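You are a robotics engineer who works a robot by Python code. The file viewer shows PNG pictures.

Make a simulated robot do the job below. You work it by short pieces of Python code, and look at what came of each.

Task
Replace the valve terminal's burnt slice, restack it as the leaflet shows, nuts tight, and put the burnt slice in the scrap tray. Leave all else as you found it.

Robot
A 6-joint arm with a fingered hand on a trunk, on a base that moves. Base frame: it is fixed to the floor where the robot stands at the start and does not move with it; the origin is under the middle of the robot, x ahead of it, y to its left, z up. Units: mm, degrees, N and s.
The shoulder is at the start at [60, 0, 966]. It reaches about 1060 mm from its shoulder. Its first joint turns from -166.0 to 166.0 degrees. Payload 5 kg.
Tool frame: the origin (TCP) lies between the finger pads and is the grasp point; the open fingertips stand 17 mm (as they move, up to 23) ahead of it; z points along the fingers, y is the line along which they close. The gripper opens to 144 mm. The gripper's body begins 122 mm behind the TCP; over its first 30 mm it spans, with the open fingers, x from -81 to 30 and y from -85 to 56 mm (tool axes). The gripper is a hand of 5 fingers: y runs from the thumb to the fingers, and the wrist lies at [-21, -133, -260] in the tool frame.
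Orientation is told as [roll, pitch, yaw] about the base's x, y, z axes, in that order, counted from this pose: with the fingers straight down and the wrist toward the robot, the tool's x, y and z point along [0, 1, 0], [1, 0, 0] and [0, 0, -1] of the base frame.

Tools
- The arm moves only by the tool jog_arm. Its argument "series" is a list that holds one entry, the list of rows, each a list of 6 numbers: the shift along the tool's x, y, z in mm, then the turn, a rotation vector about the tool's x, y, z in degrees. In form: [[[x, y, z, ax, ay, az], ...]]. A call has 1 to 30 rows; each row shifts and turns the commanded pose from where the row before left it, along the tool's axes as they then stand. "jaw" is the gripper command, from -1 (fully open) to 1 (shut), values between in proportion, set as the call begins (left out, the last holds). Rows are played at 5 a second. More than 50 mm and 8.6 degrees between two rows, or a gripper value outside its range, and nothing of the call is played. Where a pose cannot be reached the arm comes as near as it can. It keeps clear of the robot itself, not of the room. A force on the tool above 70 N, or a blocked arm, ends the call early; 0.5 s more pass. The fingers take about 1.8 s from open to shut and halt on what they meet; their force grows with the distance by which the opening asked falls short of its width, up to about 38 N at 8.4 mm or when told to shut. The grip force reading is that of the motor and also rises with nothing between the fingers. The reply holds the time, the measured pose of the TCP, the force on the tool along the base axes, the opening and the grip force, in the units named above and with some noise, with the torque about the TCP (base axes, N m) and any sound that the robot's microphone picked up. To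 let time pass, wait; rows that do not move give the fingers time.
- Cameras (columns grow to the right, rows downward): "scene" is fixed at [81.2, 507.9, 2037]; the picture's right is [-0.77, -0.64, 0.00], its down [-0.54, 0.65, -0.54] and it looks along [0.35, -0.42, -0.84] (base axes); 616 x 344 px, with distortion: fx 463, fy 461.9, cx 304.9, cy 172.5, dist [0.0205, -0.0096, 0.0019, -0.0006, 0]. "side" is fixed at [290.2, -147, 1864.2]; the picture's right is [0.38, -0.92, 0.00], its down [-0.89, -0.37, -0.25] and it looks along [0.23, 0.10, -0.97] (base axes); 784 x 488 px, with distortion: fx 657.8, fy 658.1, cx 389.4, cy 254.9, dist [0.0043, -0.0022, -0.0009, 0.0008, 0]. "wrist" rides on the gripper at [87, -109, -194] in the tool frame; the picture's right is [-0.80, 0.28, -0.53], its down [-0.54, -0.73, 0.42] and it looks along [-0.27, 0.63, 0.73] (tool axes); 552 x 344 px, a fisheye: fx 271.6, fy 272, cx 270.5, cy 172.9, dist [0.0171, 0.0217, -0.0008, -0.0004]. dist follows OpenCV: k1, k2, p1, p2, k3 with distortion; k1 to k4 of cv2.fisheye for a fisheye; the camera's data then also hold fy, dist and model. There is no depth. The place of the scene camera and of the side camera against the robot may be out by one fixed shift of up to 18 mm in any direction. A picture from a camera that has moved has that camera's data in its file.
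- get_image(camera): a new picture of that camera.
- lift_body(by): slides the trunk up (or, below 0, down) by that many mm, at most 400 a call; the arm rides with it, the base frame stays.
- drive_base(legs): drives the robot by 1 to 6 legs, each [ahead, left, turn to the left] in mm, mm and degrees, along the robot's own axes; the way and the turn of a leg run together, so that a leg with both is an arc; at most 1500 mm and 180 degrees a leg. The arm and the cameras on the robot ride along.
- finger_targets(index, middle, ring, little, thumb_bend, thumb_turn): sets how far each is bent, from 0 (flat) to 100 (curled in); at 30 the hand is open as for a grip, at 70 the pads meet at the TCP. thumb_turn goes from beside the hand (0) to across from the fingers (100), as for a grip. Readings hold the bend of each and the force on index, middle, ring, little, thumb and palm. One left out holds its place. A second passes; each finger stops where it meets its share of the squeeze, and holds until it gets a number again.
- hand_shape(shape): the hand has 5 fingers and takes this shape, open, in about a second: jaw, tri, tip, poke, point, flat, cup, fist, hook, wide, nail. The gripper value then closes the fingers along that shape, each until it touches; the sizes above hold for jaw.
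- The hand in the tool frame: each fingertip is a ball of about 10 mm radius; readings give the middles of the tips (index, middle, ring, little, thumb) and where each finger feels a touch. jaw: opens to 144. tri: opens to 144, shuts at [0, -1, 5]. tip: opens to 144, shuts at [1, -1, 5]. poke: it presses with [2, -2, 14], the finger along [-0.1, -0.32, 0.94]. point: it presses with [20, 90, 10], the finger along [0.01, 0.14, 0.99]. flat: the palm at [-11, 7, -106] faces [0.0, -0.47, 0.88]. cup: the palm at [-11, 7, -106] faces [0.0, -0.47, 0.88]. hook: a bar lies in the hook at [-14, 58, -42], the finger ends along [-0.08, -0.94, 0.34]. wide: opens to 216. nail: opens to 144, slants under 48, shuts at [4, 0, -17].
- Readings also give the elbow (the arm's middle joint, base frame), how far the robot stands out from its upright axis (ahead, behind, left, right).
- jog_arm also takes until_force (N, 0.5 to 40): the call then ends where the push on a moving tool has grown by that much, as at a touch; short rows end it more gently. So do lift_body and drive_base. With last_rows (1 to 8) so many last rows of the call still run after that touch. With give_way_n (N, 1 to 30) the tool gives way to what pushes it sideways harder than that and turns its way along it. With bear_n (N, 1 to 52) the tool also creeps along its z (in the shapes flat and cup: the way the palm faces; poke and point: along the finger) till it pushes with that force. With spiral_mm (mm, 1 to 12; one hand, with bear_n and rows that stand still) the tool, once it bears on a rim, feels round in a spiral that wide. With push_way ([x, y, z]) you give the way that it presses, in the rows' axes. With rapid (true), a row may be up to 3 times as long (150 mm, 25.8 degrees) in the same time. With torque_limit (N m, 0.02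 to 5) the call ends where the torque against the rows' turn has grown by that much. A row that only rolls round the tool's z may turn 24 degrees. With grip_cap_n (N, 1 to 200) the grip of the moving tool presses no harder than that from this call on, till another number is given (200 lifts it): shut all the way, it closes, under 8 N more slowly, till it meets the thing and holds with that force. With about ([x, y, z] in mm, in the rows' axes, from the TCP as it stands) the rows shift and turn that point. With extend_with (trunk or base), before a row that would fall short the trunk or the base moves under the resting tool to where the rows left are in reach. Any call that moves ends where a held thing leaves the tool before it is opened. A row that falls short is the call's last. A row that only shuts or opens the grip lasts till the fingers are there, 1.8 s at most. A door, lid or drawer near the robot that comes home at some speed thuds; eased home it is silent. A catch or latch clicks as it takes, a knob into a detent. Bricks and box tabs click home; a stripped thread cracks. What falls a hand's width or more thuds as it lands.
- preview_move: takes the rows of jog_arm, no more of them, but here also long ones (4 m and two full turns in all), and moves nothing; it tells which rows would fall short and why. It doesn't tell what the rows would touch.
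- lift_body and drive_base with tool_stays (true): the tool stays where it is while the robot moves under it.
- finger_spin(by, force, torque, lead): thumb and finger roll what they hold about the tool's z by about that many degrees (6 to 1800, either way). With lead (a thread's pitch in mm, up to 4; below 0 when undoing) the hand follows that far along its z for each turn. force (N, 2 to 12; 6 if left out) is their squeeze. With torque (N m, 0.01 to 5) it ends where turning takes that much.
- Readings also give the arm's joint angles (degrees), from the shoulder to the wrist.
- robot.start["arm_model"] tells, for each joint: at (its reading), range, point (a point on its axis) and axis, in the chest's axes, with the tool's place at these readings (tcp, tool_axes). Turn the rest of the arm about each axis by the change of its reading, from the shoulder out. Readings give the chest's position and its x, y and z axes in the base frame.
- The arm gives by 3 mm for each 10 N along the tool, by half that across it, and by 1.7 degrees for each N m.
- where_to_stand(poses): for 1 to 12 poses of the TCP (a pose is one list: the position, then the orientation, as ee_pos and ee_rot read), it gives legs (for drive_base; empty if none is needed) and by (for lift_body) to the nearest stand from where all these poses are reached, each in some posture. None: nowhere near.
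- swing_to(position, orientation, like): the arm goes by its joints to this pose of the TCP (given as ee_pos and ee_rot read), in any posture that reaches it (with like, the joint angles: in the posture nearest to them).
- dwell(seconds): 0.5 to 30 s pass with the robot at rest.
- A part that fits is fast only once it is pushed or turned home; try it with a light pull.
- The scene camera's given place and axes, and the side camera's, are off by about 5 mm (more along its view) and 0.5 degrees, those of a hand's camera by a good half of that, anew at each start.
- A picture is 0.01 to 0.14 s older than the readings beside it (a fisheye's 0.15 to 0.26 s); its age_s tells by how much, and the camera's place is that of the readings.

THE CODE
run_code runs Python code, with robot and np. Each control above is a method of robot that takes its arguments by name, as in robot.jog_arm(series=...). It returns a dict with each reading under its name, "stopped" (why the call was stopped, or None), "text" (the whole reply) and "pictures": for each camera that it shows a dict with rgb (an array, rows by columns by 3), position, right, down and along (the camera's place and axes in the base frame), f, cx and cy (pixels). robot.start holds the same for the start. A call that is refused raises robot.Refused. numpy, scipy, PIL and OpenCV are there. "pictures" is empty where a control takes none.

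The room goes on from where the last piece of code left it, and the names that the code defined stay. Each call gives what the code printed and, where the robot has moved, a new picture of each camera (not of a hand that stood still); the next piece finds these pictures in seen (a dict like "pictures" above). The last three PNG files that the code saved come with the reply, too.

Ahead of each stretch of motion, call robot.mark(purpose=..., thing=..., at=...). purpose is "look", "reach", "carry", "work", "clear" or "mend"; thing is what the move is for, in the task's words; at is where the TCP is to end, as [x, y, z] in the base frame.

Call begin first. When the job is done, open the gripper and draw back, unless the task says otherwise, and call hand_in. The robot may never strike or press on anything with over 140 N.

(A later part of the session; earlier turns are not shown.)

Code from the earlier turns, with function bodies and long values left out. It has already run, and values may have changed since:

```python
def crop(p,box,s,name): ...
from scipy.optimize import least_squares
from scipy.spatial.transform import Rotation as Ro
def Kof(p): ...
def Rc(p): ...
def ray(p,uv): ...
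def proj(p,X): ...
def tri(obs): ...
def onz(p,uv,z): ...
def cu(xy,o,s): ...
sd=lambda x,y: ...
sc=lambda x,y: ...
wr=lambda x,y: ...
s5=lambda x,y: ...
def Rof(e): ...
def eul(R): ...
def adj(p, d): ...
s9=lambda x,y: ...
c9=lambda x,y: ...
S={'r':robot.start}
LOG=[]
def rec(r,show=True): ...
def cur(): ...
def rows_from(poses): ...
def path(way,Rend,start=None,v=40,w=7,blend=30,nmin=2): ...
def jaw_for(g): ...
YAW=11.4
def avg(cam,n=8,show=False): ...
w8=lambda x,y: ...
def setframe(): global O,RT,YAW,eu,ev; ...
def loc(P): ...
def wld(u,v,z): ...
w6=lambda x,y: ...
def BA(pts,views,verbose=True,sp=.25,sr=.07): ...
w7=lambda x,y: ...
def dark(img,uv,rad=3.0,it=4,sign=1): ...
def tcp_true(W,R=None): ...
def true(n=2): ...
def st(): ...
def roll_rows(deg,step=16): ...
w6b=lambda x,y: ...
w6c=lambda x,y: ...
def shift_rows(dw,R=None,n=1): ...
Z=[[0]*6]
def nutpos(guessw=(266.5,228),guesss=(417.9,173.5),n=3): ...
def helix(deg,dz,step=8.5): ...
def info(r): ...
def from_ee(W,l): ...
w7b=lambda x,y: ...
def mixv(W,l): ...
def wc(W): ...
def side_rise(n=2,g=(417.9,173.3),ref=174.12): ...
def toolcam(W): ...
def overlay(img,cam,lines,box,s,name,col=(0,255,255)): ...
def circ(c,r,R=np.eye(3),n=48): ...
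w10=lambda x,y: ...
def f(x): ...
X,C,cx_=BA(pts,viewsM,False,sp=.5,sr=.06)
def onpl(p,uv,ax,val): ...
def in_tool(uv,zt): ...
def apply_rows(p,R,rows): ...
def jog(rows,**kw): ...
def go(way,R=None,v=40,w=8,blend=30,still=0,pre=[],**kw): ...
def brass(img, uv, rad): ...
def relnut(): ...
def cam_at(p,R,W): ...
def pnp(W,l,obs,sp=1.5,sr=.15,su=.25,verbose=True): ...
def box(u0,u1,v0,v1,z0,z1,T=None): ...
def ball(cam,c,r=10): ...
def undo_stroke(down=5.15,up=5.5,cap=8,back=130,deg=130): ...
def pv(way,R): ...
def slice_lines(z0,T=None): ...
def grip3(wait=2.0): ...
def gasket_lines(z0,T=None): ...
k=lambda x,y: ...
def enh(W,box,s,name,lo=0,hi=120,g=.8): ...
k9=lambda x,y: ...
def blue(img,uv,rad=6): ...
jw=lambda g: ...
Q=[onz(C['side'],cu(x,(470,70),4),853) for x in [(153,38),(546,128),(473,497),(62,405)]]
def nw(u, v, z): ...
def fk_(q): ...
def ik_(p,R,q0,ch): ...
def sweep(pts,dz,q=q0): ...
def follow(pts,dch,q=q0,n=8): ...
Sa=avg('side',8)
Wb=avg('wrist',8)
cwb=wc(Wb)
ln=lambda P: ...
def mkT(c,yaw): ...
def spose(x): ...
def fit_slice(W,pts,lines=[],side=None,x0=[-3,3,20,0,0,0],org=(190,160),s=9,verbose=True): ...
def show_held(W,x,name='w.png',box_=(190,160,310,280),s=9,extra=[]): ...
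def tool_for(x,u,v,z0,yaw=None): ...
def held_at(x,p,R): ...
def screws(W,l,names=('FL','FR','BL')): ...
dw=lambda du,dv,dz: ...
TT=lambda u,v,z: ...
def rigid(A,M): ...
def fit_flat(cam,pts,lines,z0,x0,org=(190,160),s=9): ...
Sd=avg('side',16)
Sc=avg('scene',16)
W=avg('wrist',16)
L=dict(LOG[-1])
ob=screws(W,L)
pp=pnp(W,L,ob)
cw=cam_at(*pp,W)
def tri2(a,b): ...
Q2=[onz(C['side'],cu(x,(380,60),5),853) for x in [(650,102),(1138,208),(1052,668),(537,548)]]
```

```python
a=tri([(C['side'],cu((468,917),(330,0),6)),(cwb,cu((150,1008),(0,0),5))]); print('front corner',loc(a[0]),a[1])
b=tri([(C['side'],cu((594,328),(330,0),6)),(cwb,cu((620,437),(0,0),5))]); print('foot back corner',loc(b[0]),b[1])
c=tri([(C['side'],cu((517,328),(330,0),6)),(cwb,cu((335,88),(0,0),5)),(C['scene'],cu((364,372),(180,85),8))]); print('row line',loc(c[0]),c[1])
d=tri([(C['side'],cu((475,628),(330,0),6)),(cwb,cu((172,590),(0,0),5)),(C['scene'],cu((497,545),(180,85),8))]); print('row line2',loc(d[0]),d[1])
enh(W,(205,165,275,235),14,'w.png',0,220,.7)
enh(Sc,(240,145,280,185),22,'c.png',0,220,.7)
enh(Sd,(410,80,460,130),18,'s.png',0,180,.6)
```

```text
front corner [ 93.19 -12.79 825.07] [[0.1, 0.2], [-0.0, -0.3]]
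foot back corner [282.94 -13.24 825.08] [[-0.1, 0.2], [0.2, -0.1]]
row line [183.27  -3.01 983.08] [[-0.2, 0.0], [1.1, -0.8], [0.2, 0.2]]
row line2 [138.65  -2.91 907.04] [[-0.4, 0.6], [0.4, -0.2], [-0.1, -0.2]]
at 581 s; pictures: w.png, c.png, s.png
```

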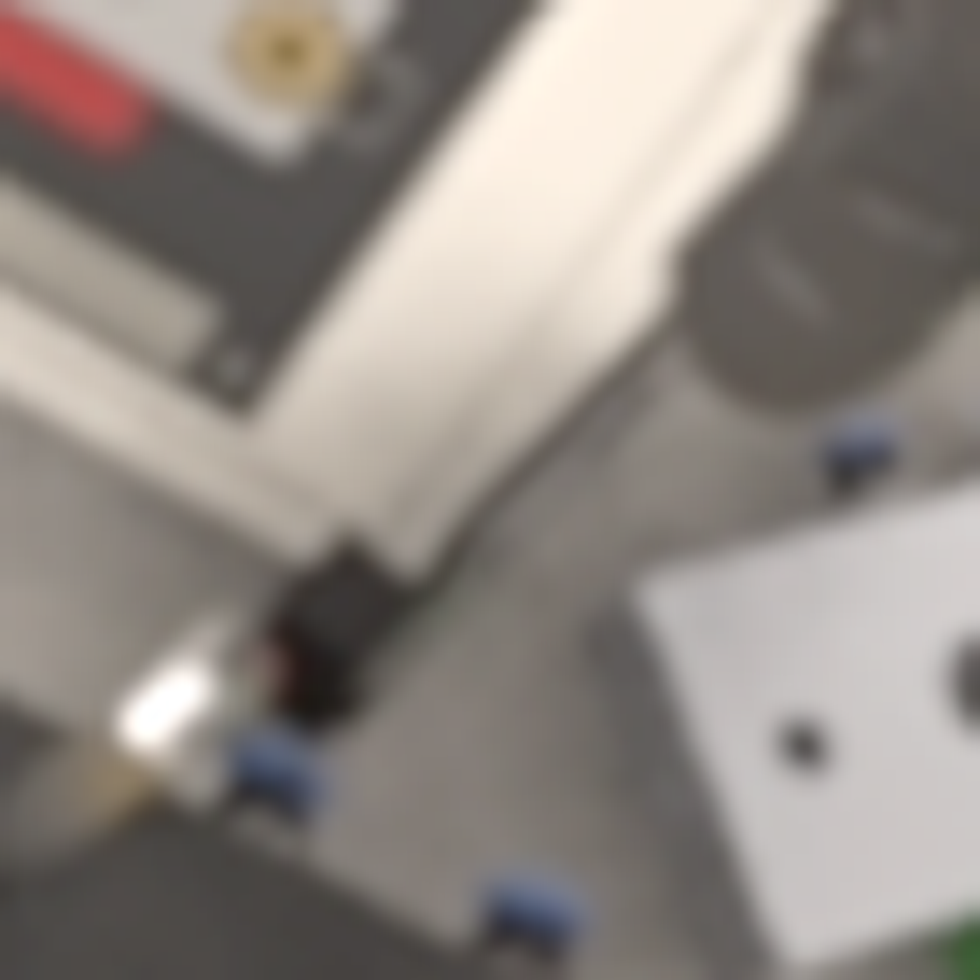

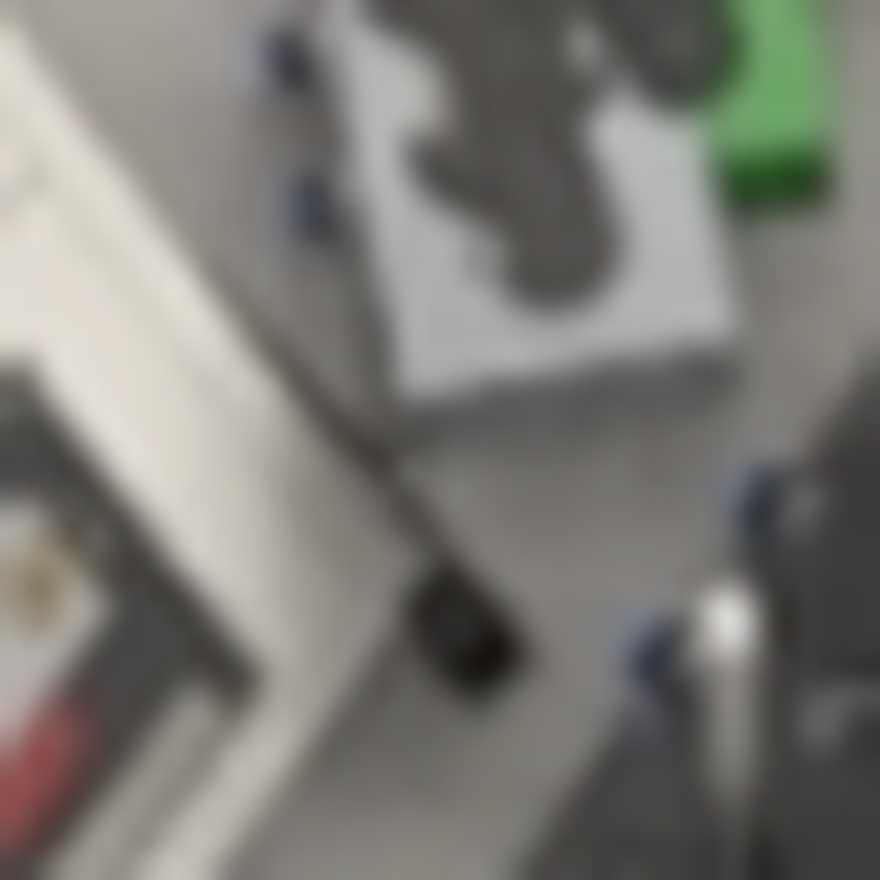

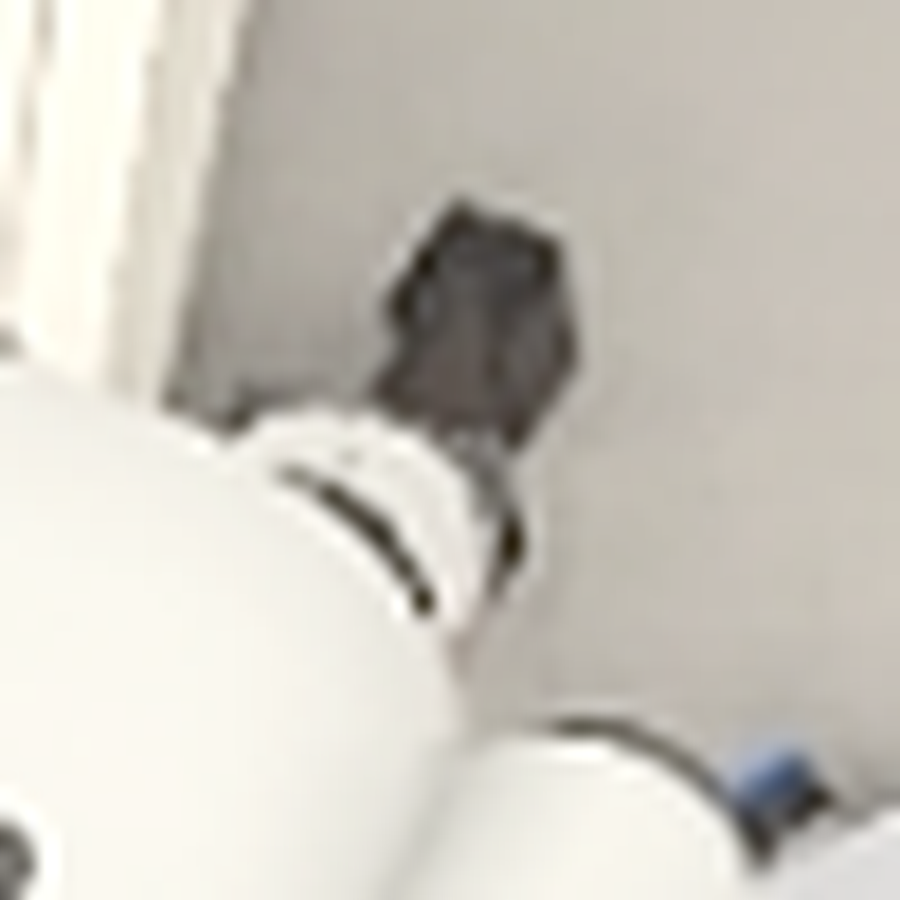

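```python
p_=np.array([604.7,-14.1,988.2]); R_=Rof([-0.4,-1.7,10.7])
for uv in [(222,318),(222,345),(188,310),(178,285),(138,258),(160,225),(118,170),(135,120),(155,85)]:
    o,d=ray(C['scene'],cu(uv,(245,130),12)); o=R_.T@(o-p_); d=R_.T@d; print(uv,o+d*(14-o[0])/d[0])
Sc=avg('scene',16); p_,R_=cur()
enh(Sc,(240,110,320,185),12,'c.png',0,200,.8)
```

```text
(222, 318) [14.   52.38 12.7 ]
(222, 345) [14.   53.26 24.75]
(188, 310) [14.   62.01 16.43]
(178, 285) [14.   64.03  7.48]
(138, 258) [14.   74.72  4.07]
(160, 225) [ 14.    67.08 -14.83]
(118, 170) [ 14.    77.1  -29.65]
(135, 120) [ 14.    70.38 -53.65]
(155, 85) [ 14.    63.58 -71.47]
at 581 s; pictures: c.png
```

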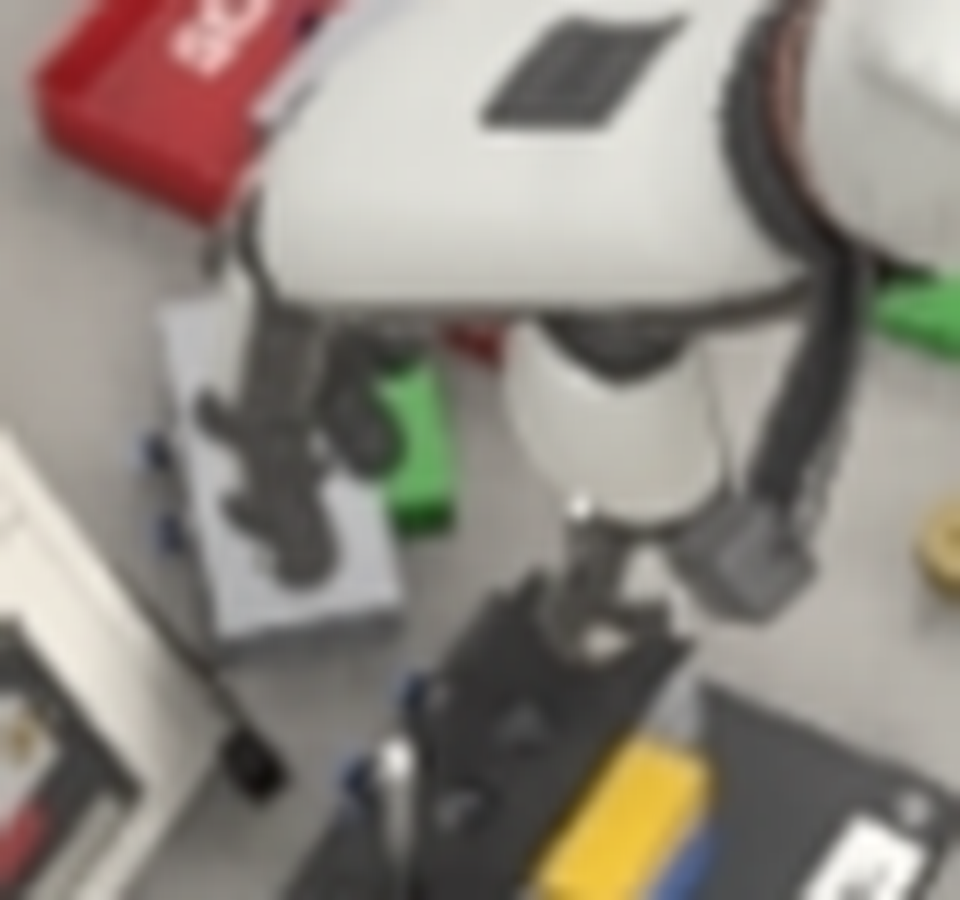

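```python
def lean(yaw,a): return Rof([0,0,yaw])@Ro.from_rotvec([0,np.radians(a),0]).as_matrix()
T1=wld(75.3,2.1,845); T2_=wld(193,-42.6,845); gc=(T1+T2_)/2; hd=np.degrees(np.arctan2(*(T2_-T1)[1::-1]))
RGk=lean(hd-3.2,15); pg=gc-RGk@[4.5,0,3]; print(hd,loc(pg))
HP=[(9,90,0,10),(10,98,-20,14),(12,92,-50,14),(12,72,-75,15),(12,50,-100,18),(-16,90,2,10),(-39,90,-4,10),(-61,87,-32,10),(0,-91,-2,12),(2,-88,-30,13),(5,-75,-65,17),(8,-55,-110,26),(10,30,-125,24),(10,0,-140,24),(10,-35,-150,24),(5,-65,-165,26),(-60,30,-125,24),(-60,-55,-150,26),(87,-109,-194,28),(-21,-133,-260,60)]
def clear(p,R,pts=HP):
    best={}
    for x,y,z,rr in pts:
        q=loc(p+R@[x,y,z]); d={}
        n_=np.array([0.866,-0.5]); a_=np.array([0.5,0.866]); e=np.array([q[0]-93,q[2]-825]); s=e@a_
        d['leaflet']=np.sqrt((e@n_)**2+max(0,-13-q[1])**2+max(0,s-300,-s)**2)-rr
        d['rods']=min(np.sqrt(q[0]**2+(q[1]-v)**2+max(0,q[2]-966.5)**2) for v in (42,-42))-3-rr
        d['stack']=np.linalg.norm([max(0,q[0]-24,-45-q[0]),max(0,abs(q[1])-70),max(0,q[2]-907)])-rr
        d['fit']=np.linalg.norm([max(0,q[0]-37,-q[0]),max(0,abs(q[1])-19),max(0,q[2]-891)])-rr
        d['table']=q[2]-821-rr
        for k in d:
            if k not in best or d[k]<best[k][0]: best[k]=(round(float(d[k]),1),(x,y,z))
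    return best
def check(rows,start=None,pts=HP):
    p,R=start or S['cmd']; best={}
    for i,row in enumerate(rows):
        p,R=apply_rows(p,R,[row])
        for k,v in clear(p,R,pts).items():
            if k not in best or v[0]<best[k][0]: best[k]=(v[0],v[1],i)
    print(best)
S['cmd']=cur()
pre=pg-RGk[:,2]*62
way=[wld(15,-70,1008),pg-RGk[:,2]*165,pre]
rows=path(way,RGk,start=S['cmd'],v=22,w=6,blend=[40,35]); check(rows); print(len(rows),loc(pre))
print(clear(pg,RGk))
print(robot.preview_move(series=[rows])['text'][:300])
```

```text
-9.413986121091039 [132.07 -24.93 846.73]
{'leaflet': (48.1, (12, 72, -75), 14), 'rods': (20.5, (0, -91, -2), 9), 'stack': (6.3, (0, -91, -2), 14), 'fit': (6.3, (0, -91, -2), 14), 'table': (69.4, (-39, 90, -4), 14)}
15 [125.54 -39.59 906.62]
{'leaflet': (26.4, (10, 30, -125)), 'rods': (36.5, (-60, -55, -150)), 'stack': (12.3, (2, -88, -30)), 'fit': (-0.7, (2, -88, -30)), 'table': (9.5, (-39, 90, -4))}
every row is in reach
fingertips at the last pose, as now bent (base frame): [[794.0, -22.0, 901.0], [791.0, -54.0, 890.0], [793.0, -78.0, 895.0], [790.0, -103.0, 907.0], [724.0, -26.0, 900.0]]
at 581 s; pictures: scene, wrist, side
```

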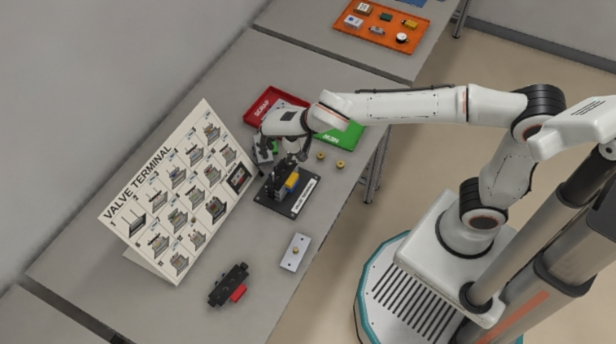

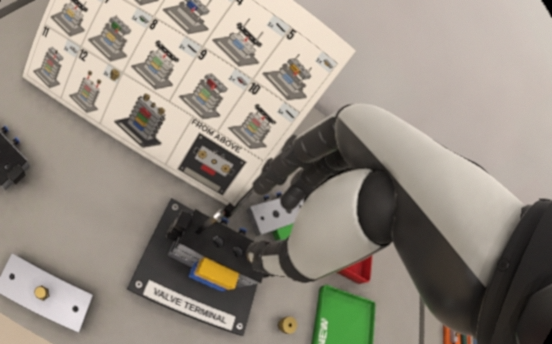

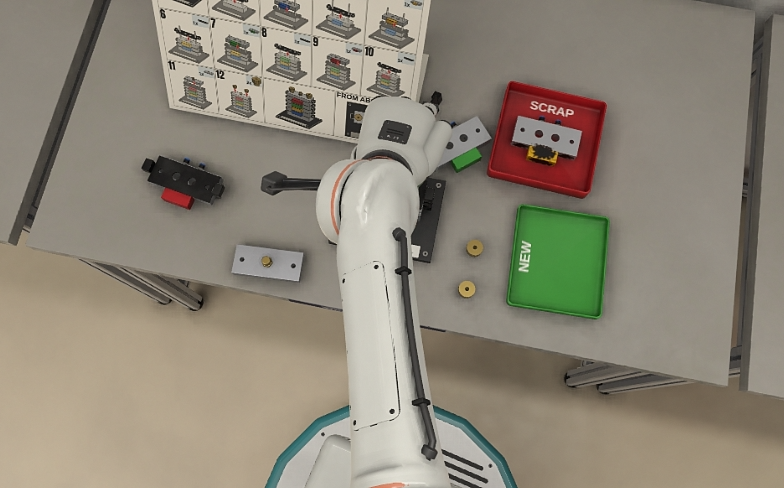

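```python
robot.mark(purpose='mend',thing='fallen gasket',at=list(map(float,pg)))
pre=pg+RGk@[0,4,-65]
r=go([wld(15,-70,1008),pg+RGk@[0,4,-165],pre],RGk,v=22,w=6,blend=[40,35],still=3,jaw=jw(153),grip_cap_n=6); info(r); print(r['fingertips'],loc(cur()[0]))
W=avg('wrist',16); L=dict(LOG[-1]); Sd=avg('side',16); Sc=avg('scene',16); cw=wc(W)
enh(W,(150,110,350,330),5,'w.png',0,200,.7)
enh(Sd,(380,70,500,190),8,'s.png',0,200,.7)
enh(Sc,(230,120,310,200),11,'c.png',0,220,.7)
```

```text
t 584.4 pos [750.2, -29.3, 908.5] rot [15.2, 0.1, -12.5] F [-0.4, 0.4, -0.2] T [0.0, -0.02, -0.02] gap 152.4 gf 0.0 ff [0.0, 0.0, 0.1, 0.0, 0.0, 0.0] stop None {}
    mF [-0.02, -0.23, -0.42] tips [8.9, 86.1, 2.6] [0.4, -86.4, 1.1] touch None
[[8.9, 86.1, 2.6], [-16.2, 85.8, 2.5], [-39.8, 86.9, -2.5], [-60.7, 83.9, -29.2], [0.4, -86.4, 1.1]] [130.87 -39.68 908.5 ]
at 584 s; pictures: scene, wrist, side, w.png, s.png, c.png
```

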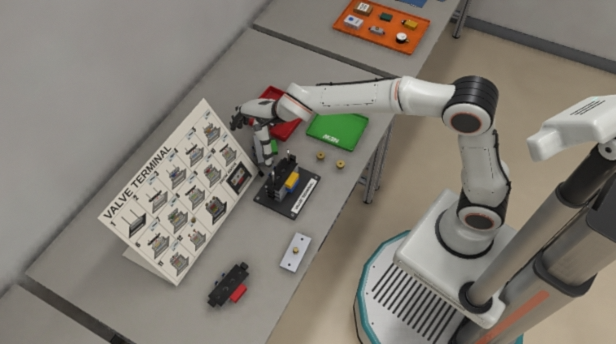

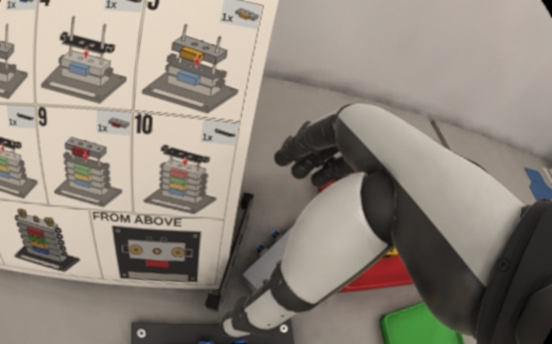

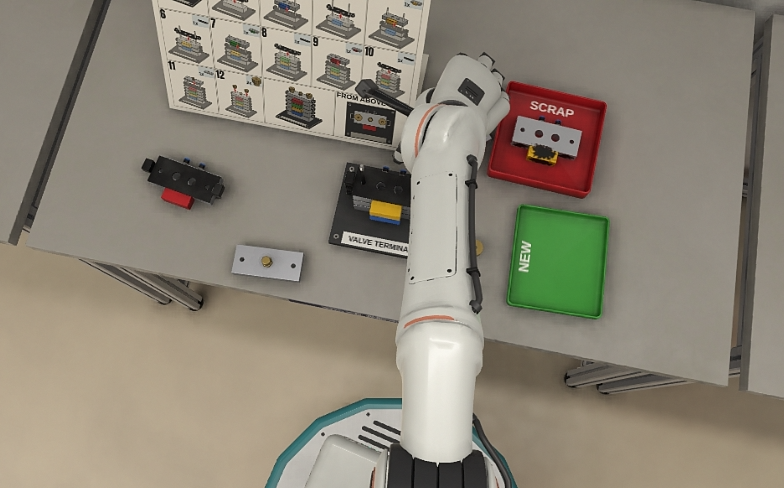

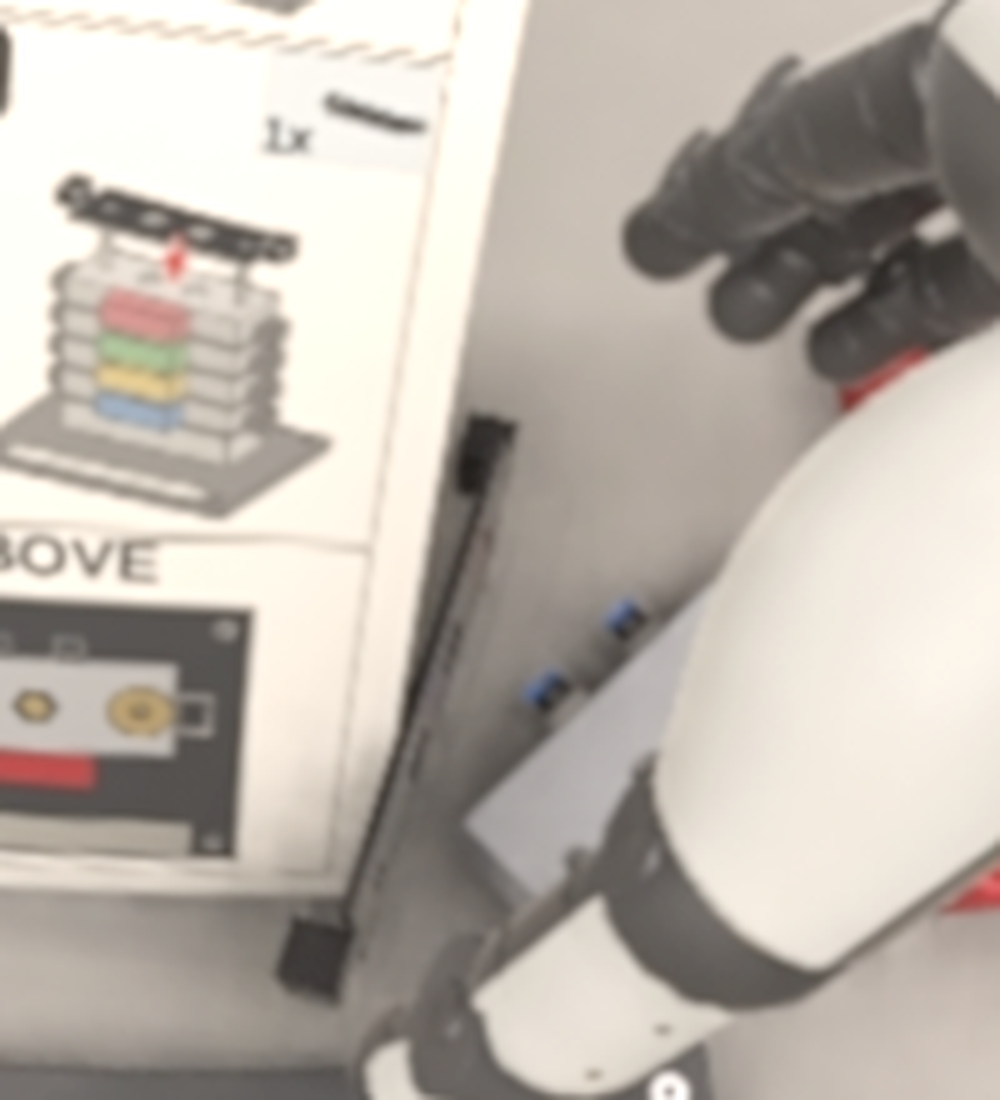

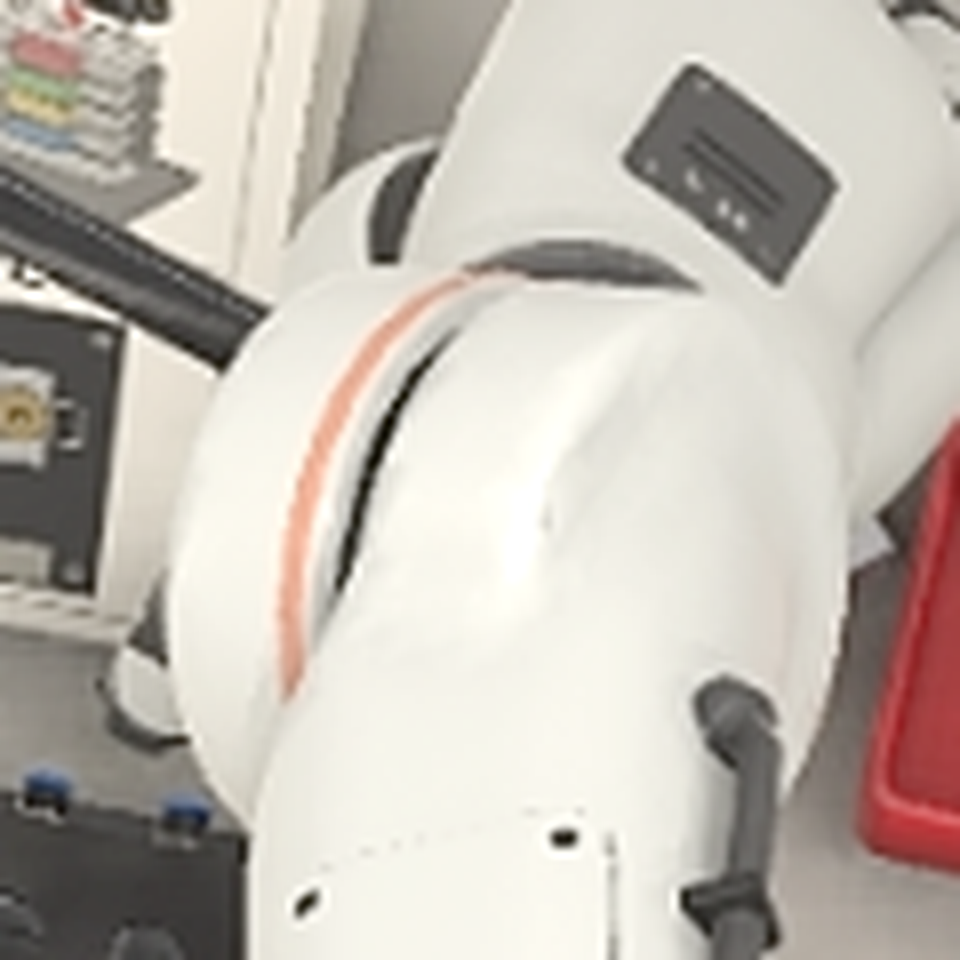

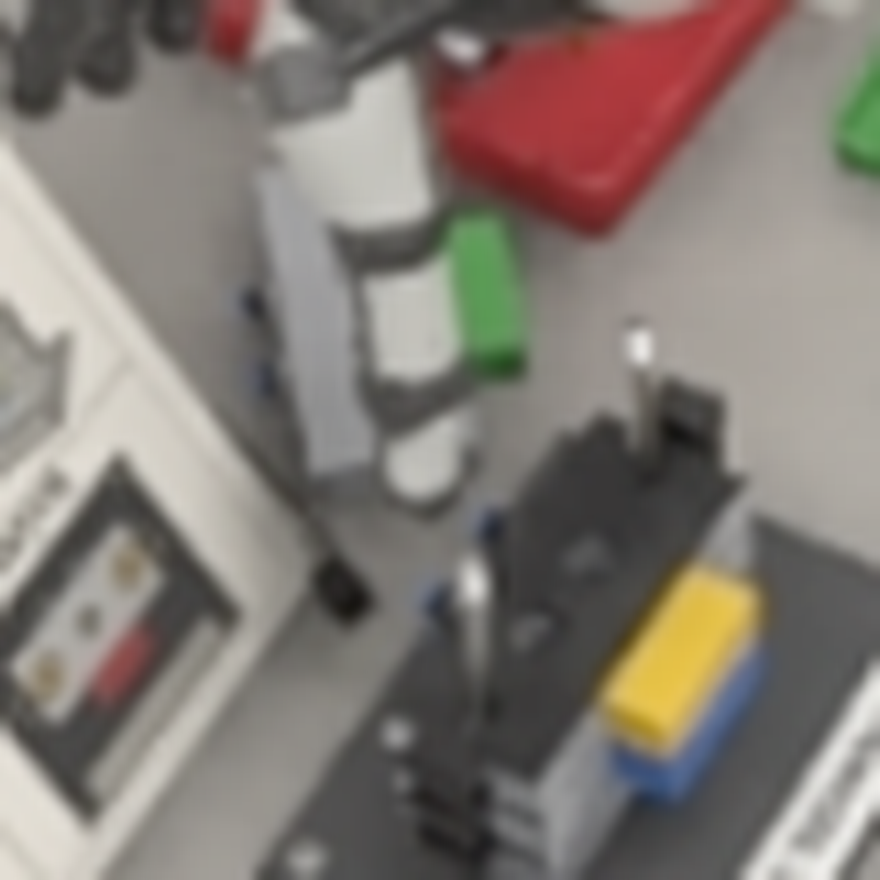

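```python
ob=screws(W,L,('BL','BR')); print(ob); pp=pnp(W,L,ob); cw=cam_at(*pp,W)
def gT(x):
    h=np.radians(YAW+x[2]); a=np.array([np.cos(h),np.sin(h),0]); n=np.array([-np.sin(h),np.cos(h),0]); f=np.radians(x[3])
    wv=np.cos(f)*np.array([0,0,1.])+np.sin(f)*n; hv=np.cos(f)*n-np.sin(f)*np.array([0,0,1.])
    foot=wld(x[0],x[1],821.5)
    return lambda w,s,hh: foot+a*s+wv*(w+23.7)+hv*(hh-2)
obsW=[((10,-56.5,11.5),(293,917)),((10,-69.5,11.5),(275,980)),((10,-56.5,0),(351,922)),((10,69.5,11.5),(472,414)),((10,56.5,11.5),(455,488)),((-10,69.5,0),(517,428)),((23.7,55,1),(484,492))]
def f(x):
    T=gT(x); e=[]
    for a,b in obsW: e+=list(proj(cw,T(*a))[0]-cu(b,(150,110),5))
    e+=list(proj(C['side'],T(0,63,5.75))[0]-cu((284,190),(380,60),5))
    e+=list(proj(C['scene'],T(0,-63,5.75))[0]-cu((343,590),(230,120),11))
    Ln=proj(cw,np.array([T(23.7,s,1) for s in np.linspace(-55,55,111)]))
    for b in [(346,912),(415,705)]:
        q=cu(b,(150,110),5); i=min(np.argmin(np.linalg.norm(Ln-q,axis=1)),109); d=Ln[i+1]-Ln[i]; d/=np.linalg.norm(d); e.append(d[0]*(q-Ln[i])[1]-d[1]*(q-Ln[i])[0])
    return np.array(e)
sol=least_squares(f,[130,-29,-21,10]); print(sol.x,np.round(sol.fun,1)); xk=sol.x; TK=gT(xk)
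W2=dict(W); W2['rgb']=(np.clip(W['rgb']/200.,0,1)**.7*255).astype(np.uint8)
overlay(W2,cw,gasket_lines(0,TK),(195,180,285,320),8,'w.png')
for s in (-69.5,69.5): print(loc(TK(0,s,5.75)), pp[1].T@(TK(0,s,5.75)-pp[0]))
```

```text
[('BL', array([141.21, 333.37])), ('BR', array([283.63, 328.35]))]
pnp corr [ 0.03 -0.59  0.47 -0.01  0.01  0.03] res [-0.01  0.02  0.03 -0.02]
[130.22 -28.64 -20.35  13.51] [ 0.4  1.3 -0.1  0.9 -0.1  3.7 -0.2  0.2  0.1 -5.8 -0.3  8.6  2.8 -9.8 -0.5  0.5  0.1  0.4  0.6  0.9]
[ 68.26   4.14 843.67] [ -2.35 -75.02  67.17]
[198.58 -44.2  843.67] [ 5.91 63.72 69.15]
at 584 s; pictures: w.png
```

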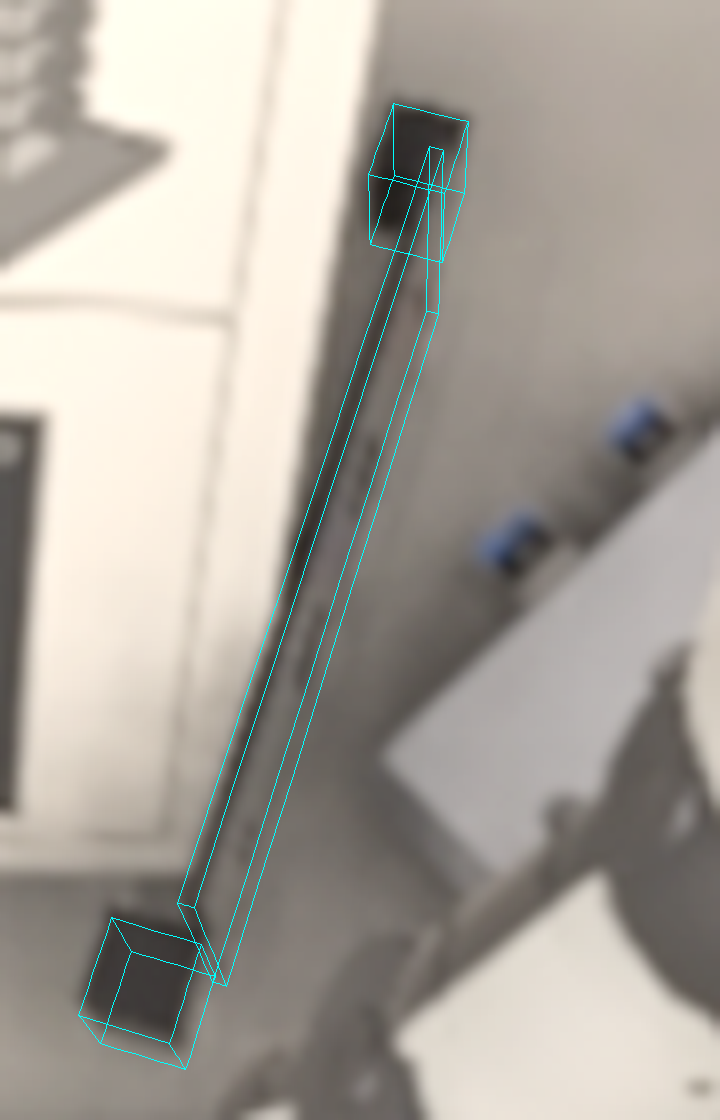

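```python
S['cmd']=cur()
r=jog([[-1.4,-1,4,0,0,0],[-1.5,-1,6,0,0,0]]+[[0,0,5.4,0,0,0]]*10+Z*3,until_force=3); info(r)
W=avg('wrist',16); L=dict(LOG[-1]); cw=wc(W)
W2=dict(W); W2['rgb']=(np.clip(W['rgb']/200.,0,1)**.7*255).astype(np.uint8)
for s in (-69.5,69.5): print(cur()[1].T@(TK(0,s,5.75)-cur()[0]))
overlay(W2,cw,gasket_lines(0,TK),(190,140,330,344),5,'w.png')
```

```text
t 587.8 pos [752.5, -16.9, 847.5] rot [15.2, 0.1, -12.4] F [-0.2, -0.7, -0.2] T [0.02, 0.01, 0.01] gap 152.4 gf 0.0 ff [0.0, 0.1, 0.0, 0.1, 0.1, 0.0] stop None {}
    mF [-0.02, 0.03, -0.3] tips [8.9, 86.1, 2.6] [0.4, -86.4, 1.1] touch None
[  1.13 -74.54   4.41]
[ 9.22 64.21  6.36]
at 588 s; pictures: scene, wrist, side, w.png
```

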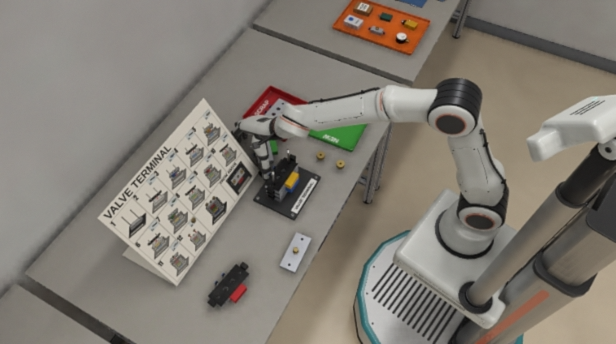

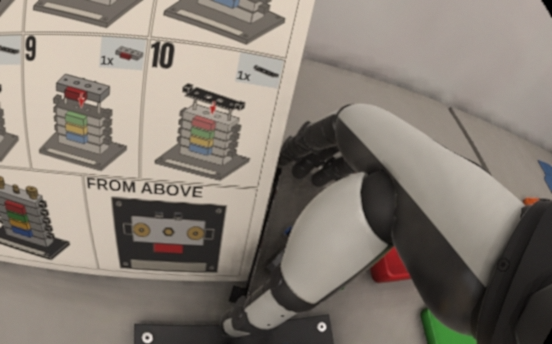

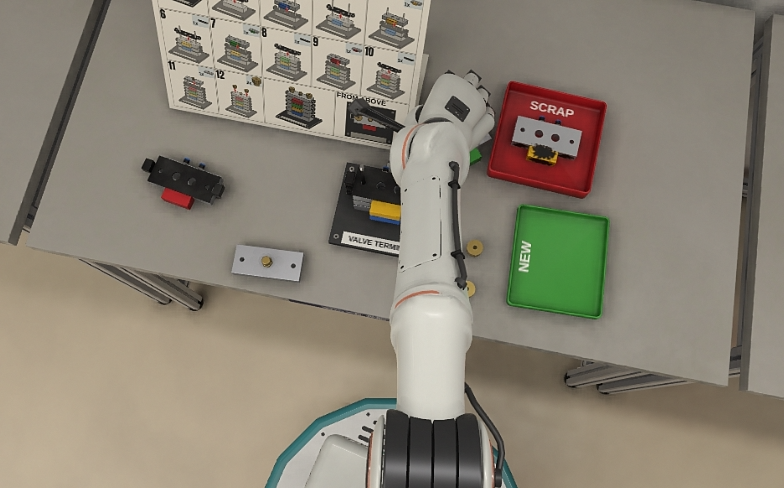

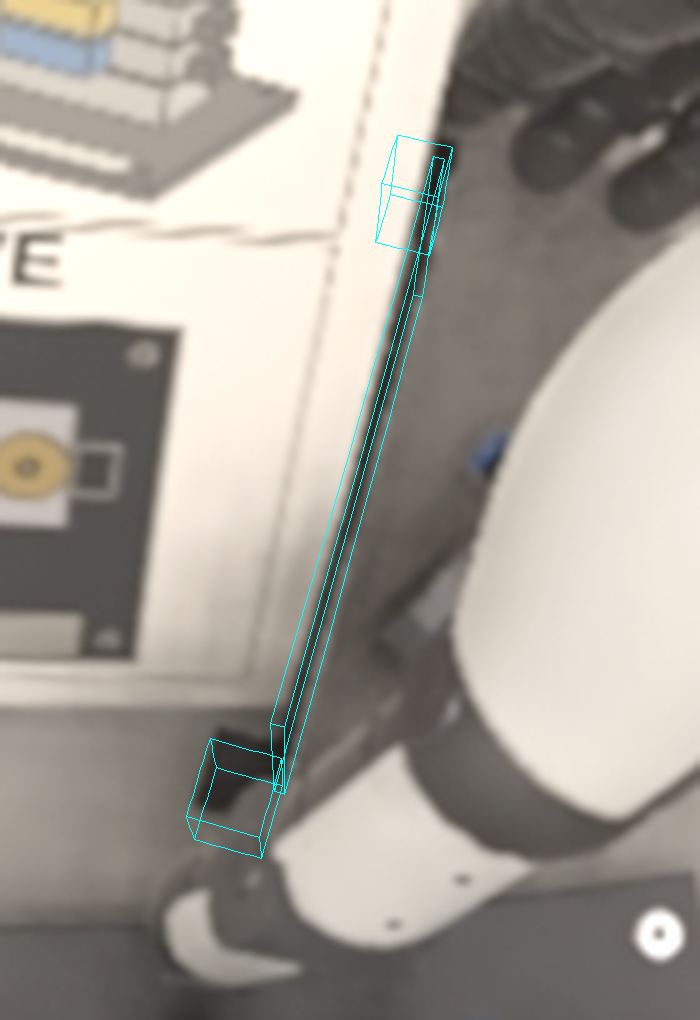

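```python
r=jog([[-0.3,-3,0.8,0,0,0]]+Z*5,jaw=jw(132),grip_cap_n=6); info(r)
W=avg('wrist',12); cw=wc(W)
W2=dict(W); W2['rgb']=(np.clip(W['rgb']/200.,0,1)**.7*255).astype(np.uint8)
overlay(W2,cw,gasket_lines(0,TK),(190,140,330,344),5,'w.png')
```

```text
t 589.1 pos [748.9, -16.1, 847.1] rot [15.2, 0.1, -12.4] F [-0.3, -0.8, 3.4] T [0.02, 0.04, 0.03] gap 137.9 gf 6.2 ff [7.9, 0.1, 0.0, 0.0, 7.9, 0.0] stop None {}
    mF [-0.14, -0.15, 1.37] tips [9.1, 82.2, 4.6] [-0.2, -82.5, 3.1] touch [[7.9, 70.6, -4.7], None, None, None, [0.8, -69.6, -7.2]]
at 589 s; pictures: scene, wrist, side, w.png
```

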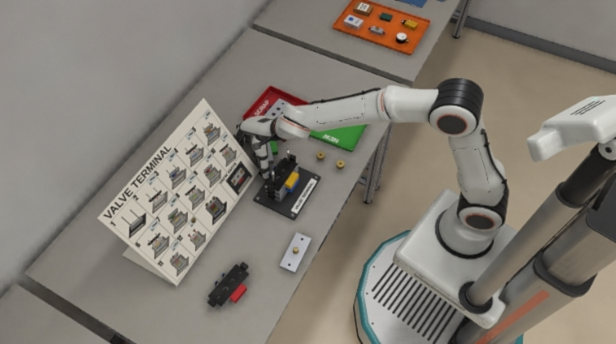

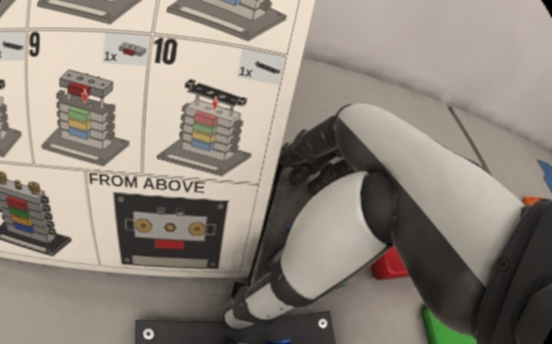

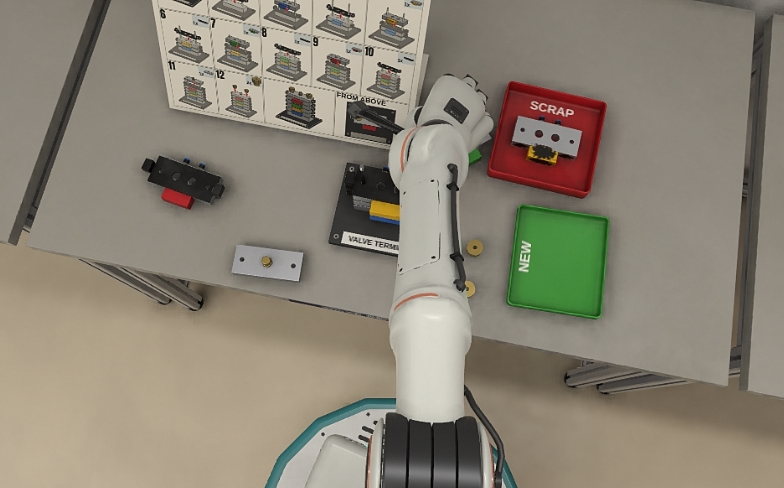

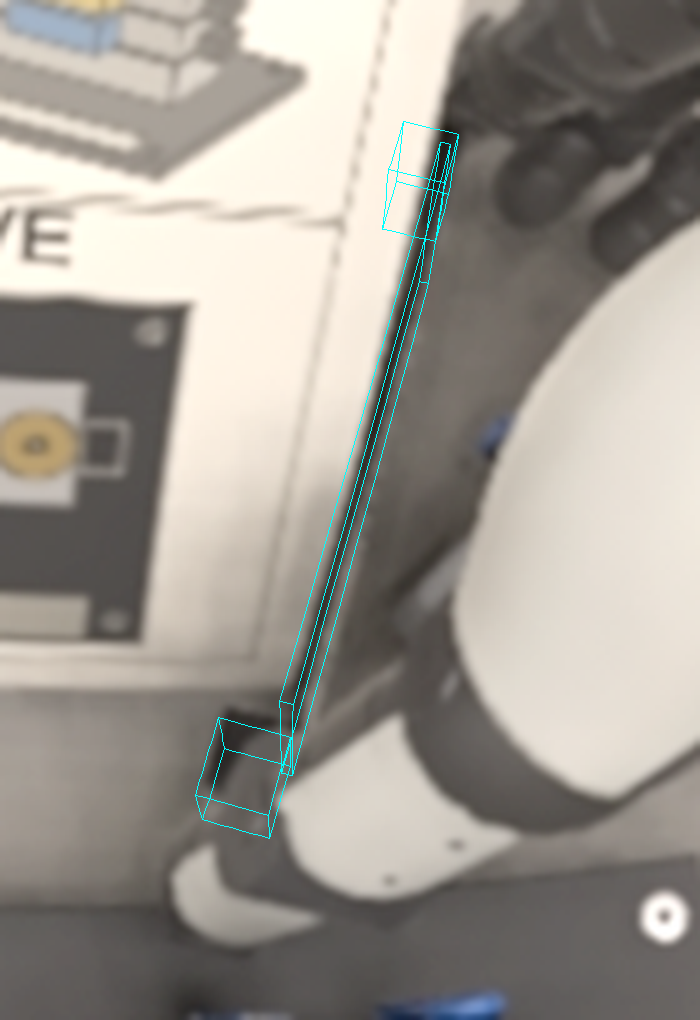

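```python
p,R=cur(); S['cmd']=(p,R)
Fk=R.T@(TK(-23.7,0,1)-p); print('foot in tool',Fk,'top',R.T@(TK(23.7,0,1)-p))
r=jog([[0,0,-2,0,0,0]]*3+[[0,0,-4,0,0,0]]*2+[[0,0,-8,0,0,0]]*5+[[0,0,-4,0,0,0]]+Z*4); info(r)
W=avg('wrist',12)
TKh=lambda w,s,h,p0=p,R0=R: R0.T@(TK(w,s,h)-p0)
W2=dict(W); W2['rgb']=(np.clip(W['rgb']/200.,0,1)**.7*255).astype(np.uint8)
overlay(W2,cam_at(np.zeros(3),np.eye(3),W),gasket_lines(0,TKh),(190,140,330,344),5,'w.png')
```

```text
foot in tool [-10.26  -0.83  23.5 ] top [ 12.49  -1.58 -18.07]
t 592.2 pos [744.8, -31.2, 902.7] rot [15.2, 0.1, -12.5] F [-0.1, 0.2, -0.1] T [0.01, -0.01, 0.03] gap 135.8 gf 6.4 ff [7.2, 0.0, 0.0, 0.0, 7.3, 0.0] stop None {}
    mF [0.3, 0.19, -0.51] tips [9.4, 80.6, 4.7] [0.8, -82.3, 2.4] touch [[7.9, 69.6, -4.5], None, None, None, [0.2, -70.5, -6.2]]
at 592 s; pictures: scene, wrist, side, w.png
```

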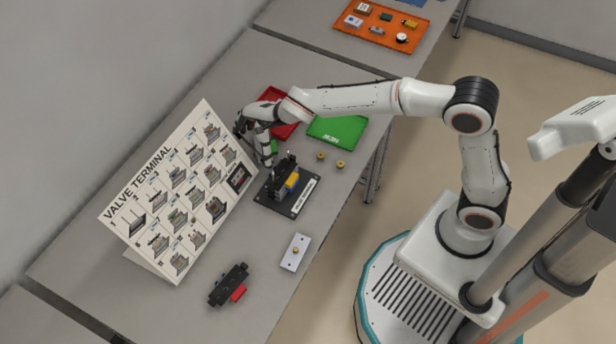

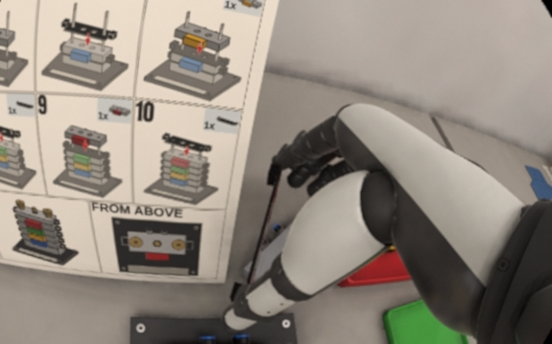

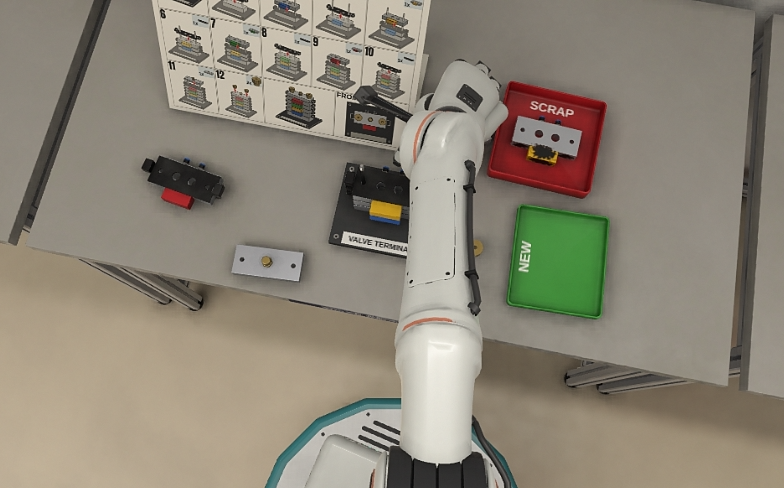

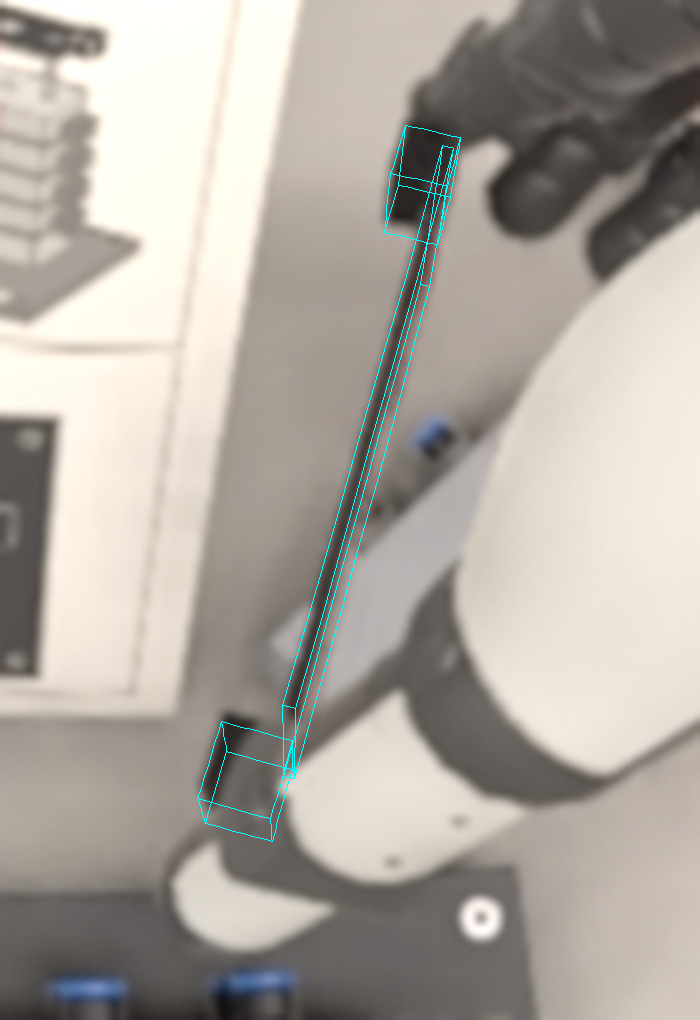

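```python
RK2=lean(YAW-93.2,15); pk2=wld(-112,-3,846.4)
robot.mark(purpose='mend',thing='fallen gasket (lay it flat)',at=list(map(float,pk2)))
S['cmd']=cur()
way=[wld(120,-165,925),wld(-125,-185,925),wld(-112,-3,905),pk2+[0,0,12]]
rows=path(way,RK2,start=S['cmd'],v=26,w=6,blend=[80,80,30]); check(rows); print(len(rows)); print(robot.preview_move(series=[rows])['text'][:100])
```

```text
{'leaflet': (56.2, (12, 50, -100), 0), 'rods': (28.7, (2, -88, -30), 2), 'stack': (6.1, (0, -91, -2), 0), 'fit': (3.9, (0, -91, -2), 0), 'table': (21.2, (-39, 90, -4), 23)}
24
every row is in reach
fingertips at the last pose, as now bent (base frame): [[526.0, -120.0, 856.0]
at 592 s; pictures: scene, wrist, side
```

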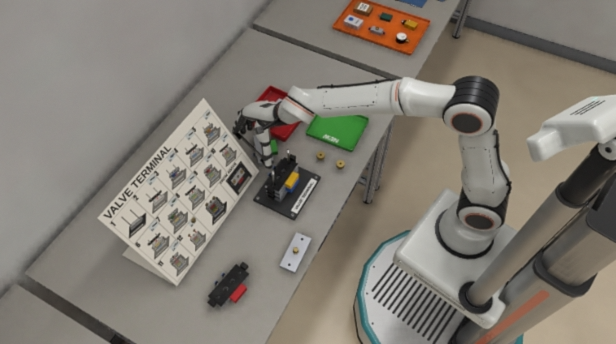

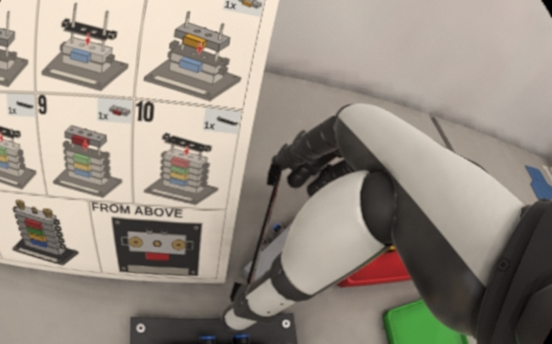

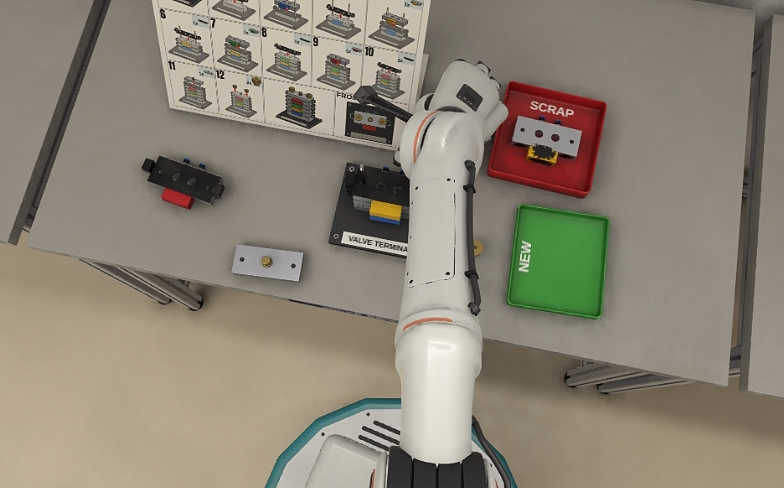

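```python
way[0]=wld(135,-165,930)
r=go(way,RK2,v=26,w=6,blend=[80,80,30],still=2); info(r)
if not r['stopped']:
    r=jog(shift_rows([0,0,-8],n=2)+shift_rows([0,0,-9],n=6)+Z*2,until_force=2.5,last_rows=2); info(r); print(loc(cur()[0]))
W=avg('wrist',12)
W2=dict(W); W2['rgb']=(np.clip(W['rgb']/200.,0,1)**.7*255).astype(np.uint8)
overlay(W2,cam_at(np.zeros(3),np.eye(3),W),gasket_lines(0,TKh),(190,140,330,344),5,'w.png')
```

```text
t 597.5 pos [504.4, -40.7, 858.2] rot [15.0, 0.1, -82.0] F [-0.3, 0.8, -1.3] T [-0.01, -0.01, -0.01] gap 133.8 gf 5.7 ff [6.5, 0.0, 0.0, 0.0, 6.8, 0.0] stop None {}
    mF [0.15, 0.04, -0.47] tips [9.4, 80.6, 4.7] [-0.5, -81.5, 3.1] touch [[7.8, 70.4, -4.0], None, None, None, [0.3, -69.6, -9.4]]
t 599.8 pos [503.8, -41.0, 847.5] rot [14.9, -0.1, -81.8] F [0.1, -0.8, 0.7] T [-0.08, -0.02, 0.03] gap 133.8 gf 6.0 ff [7.0, 0.1, 0.1, 0.0, 6.9, 0.0] stop None {}
    mF [0.16, -0.22, 1.36] tips [9.4, 80.6, 4.7] [-0.5, -81.5, 3.1] touch [[8.5, 69.7, -3.9], None, None, None, [0.1, -69.6, -7.7]]
[-113.     -2.53  847.5 ]
at 600 s; pictures: scene, wrist, side, w.png
```

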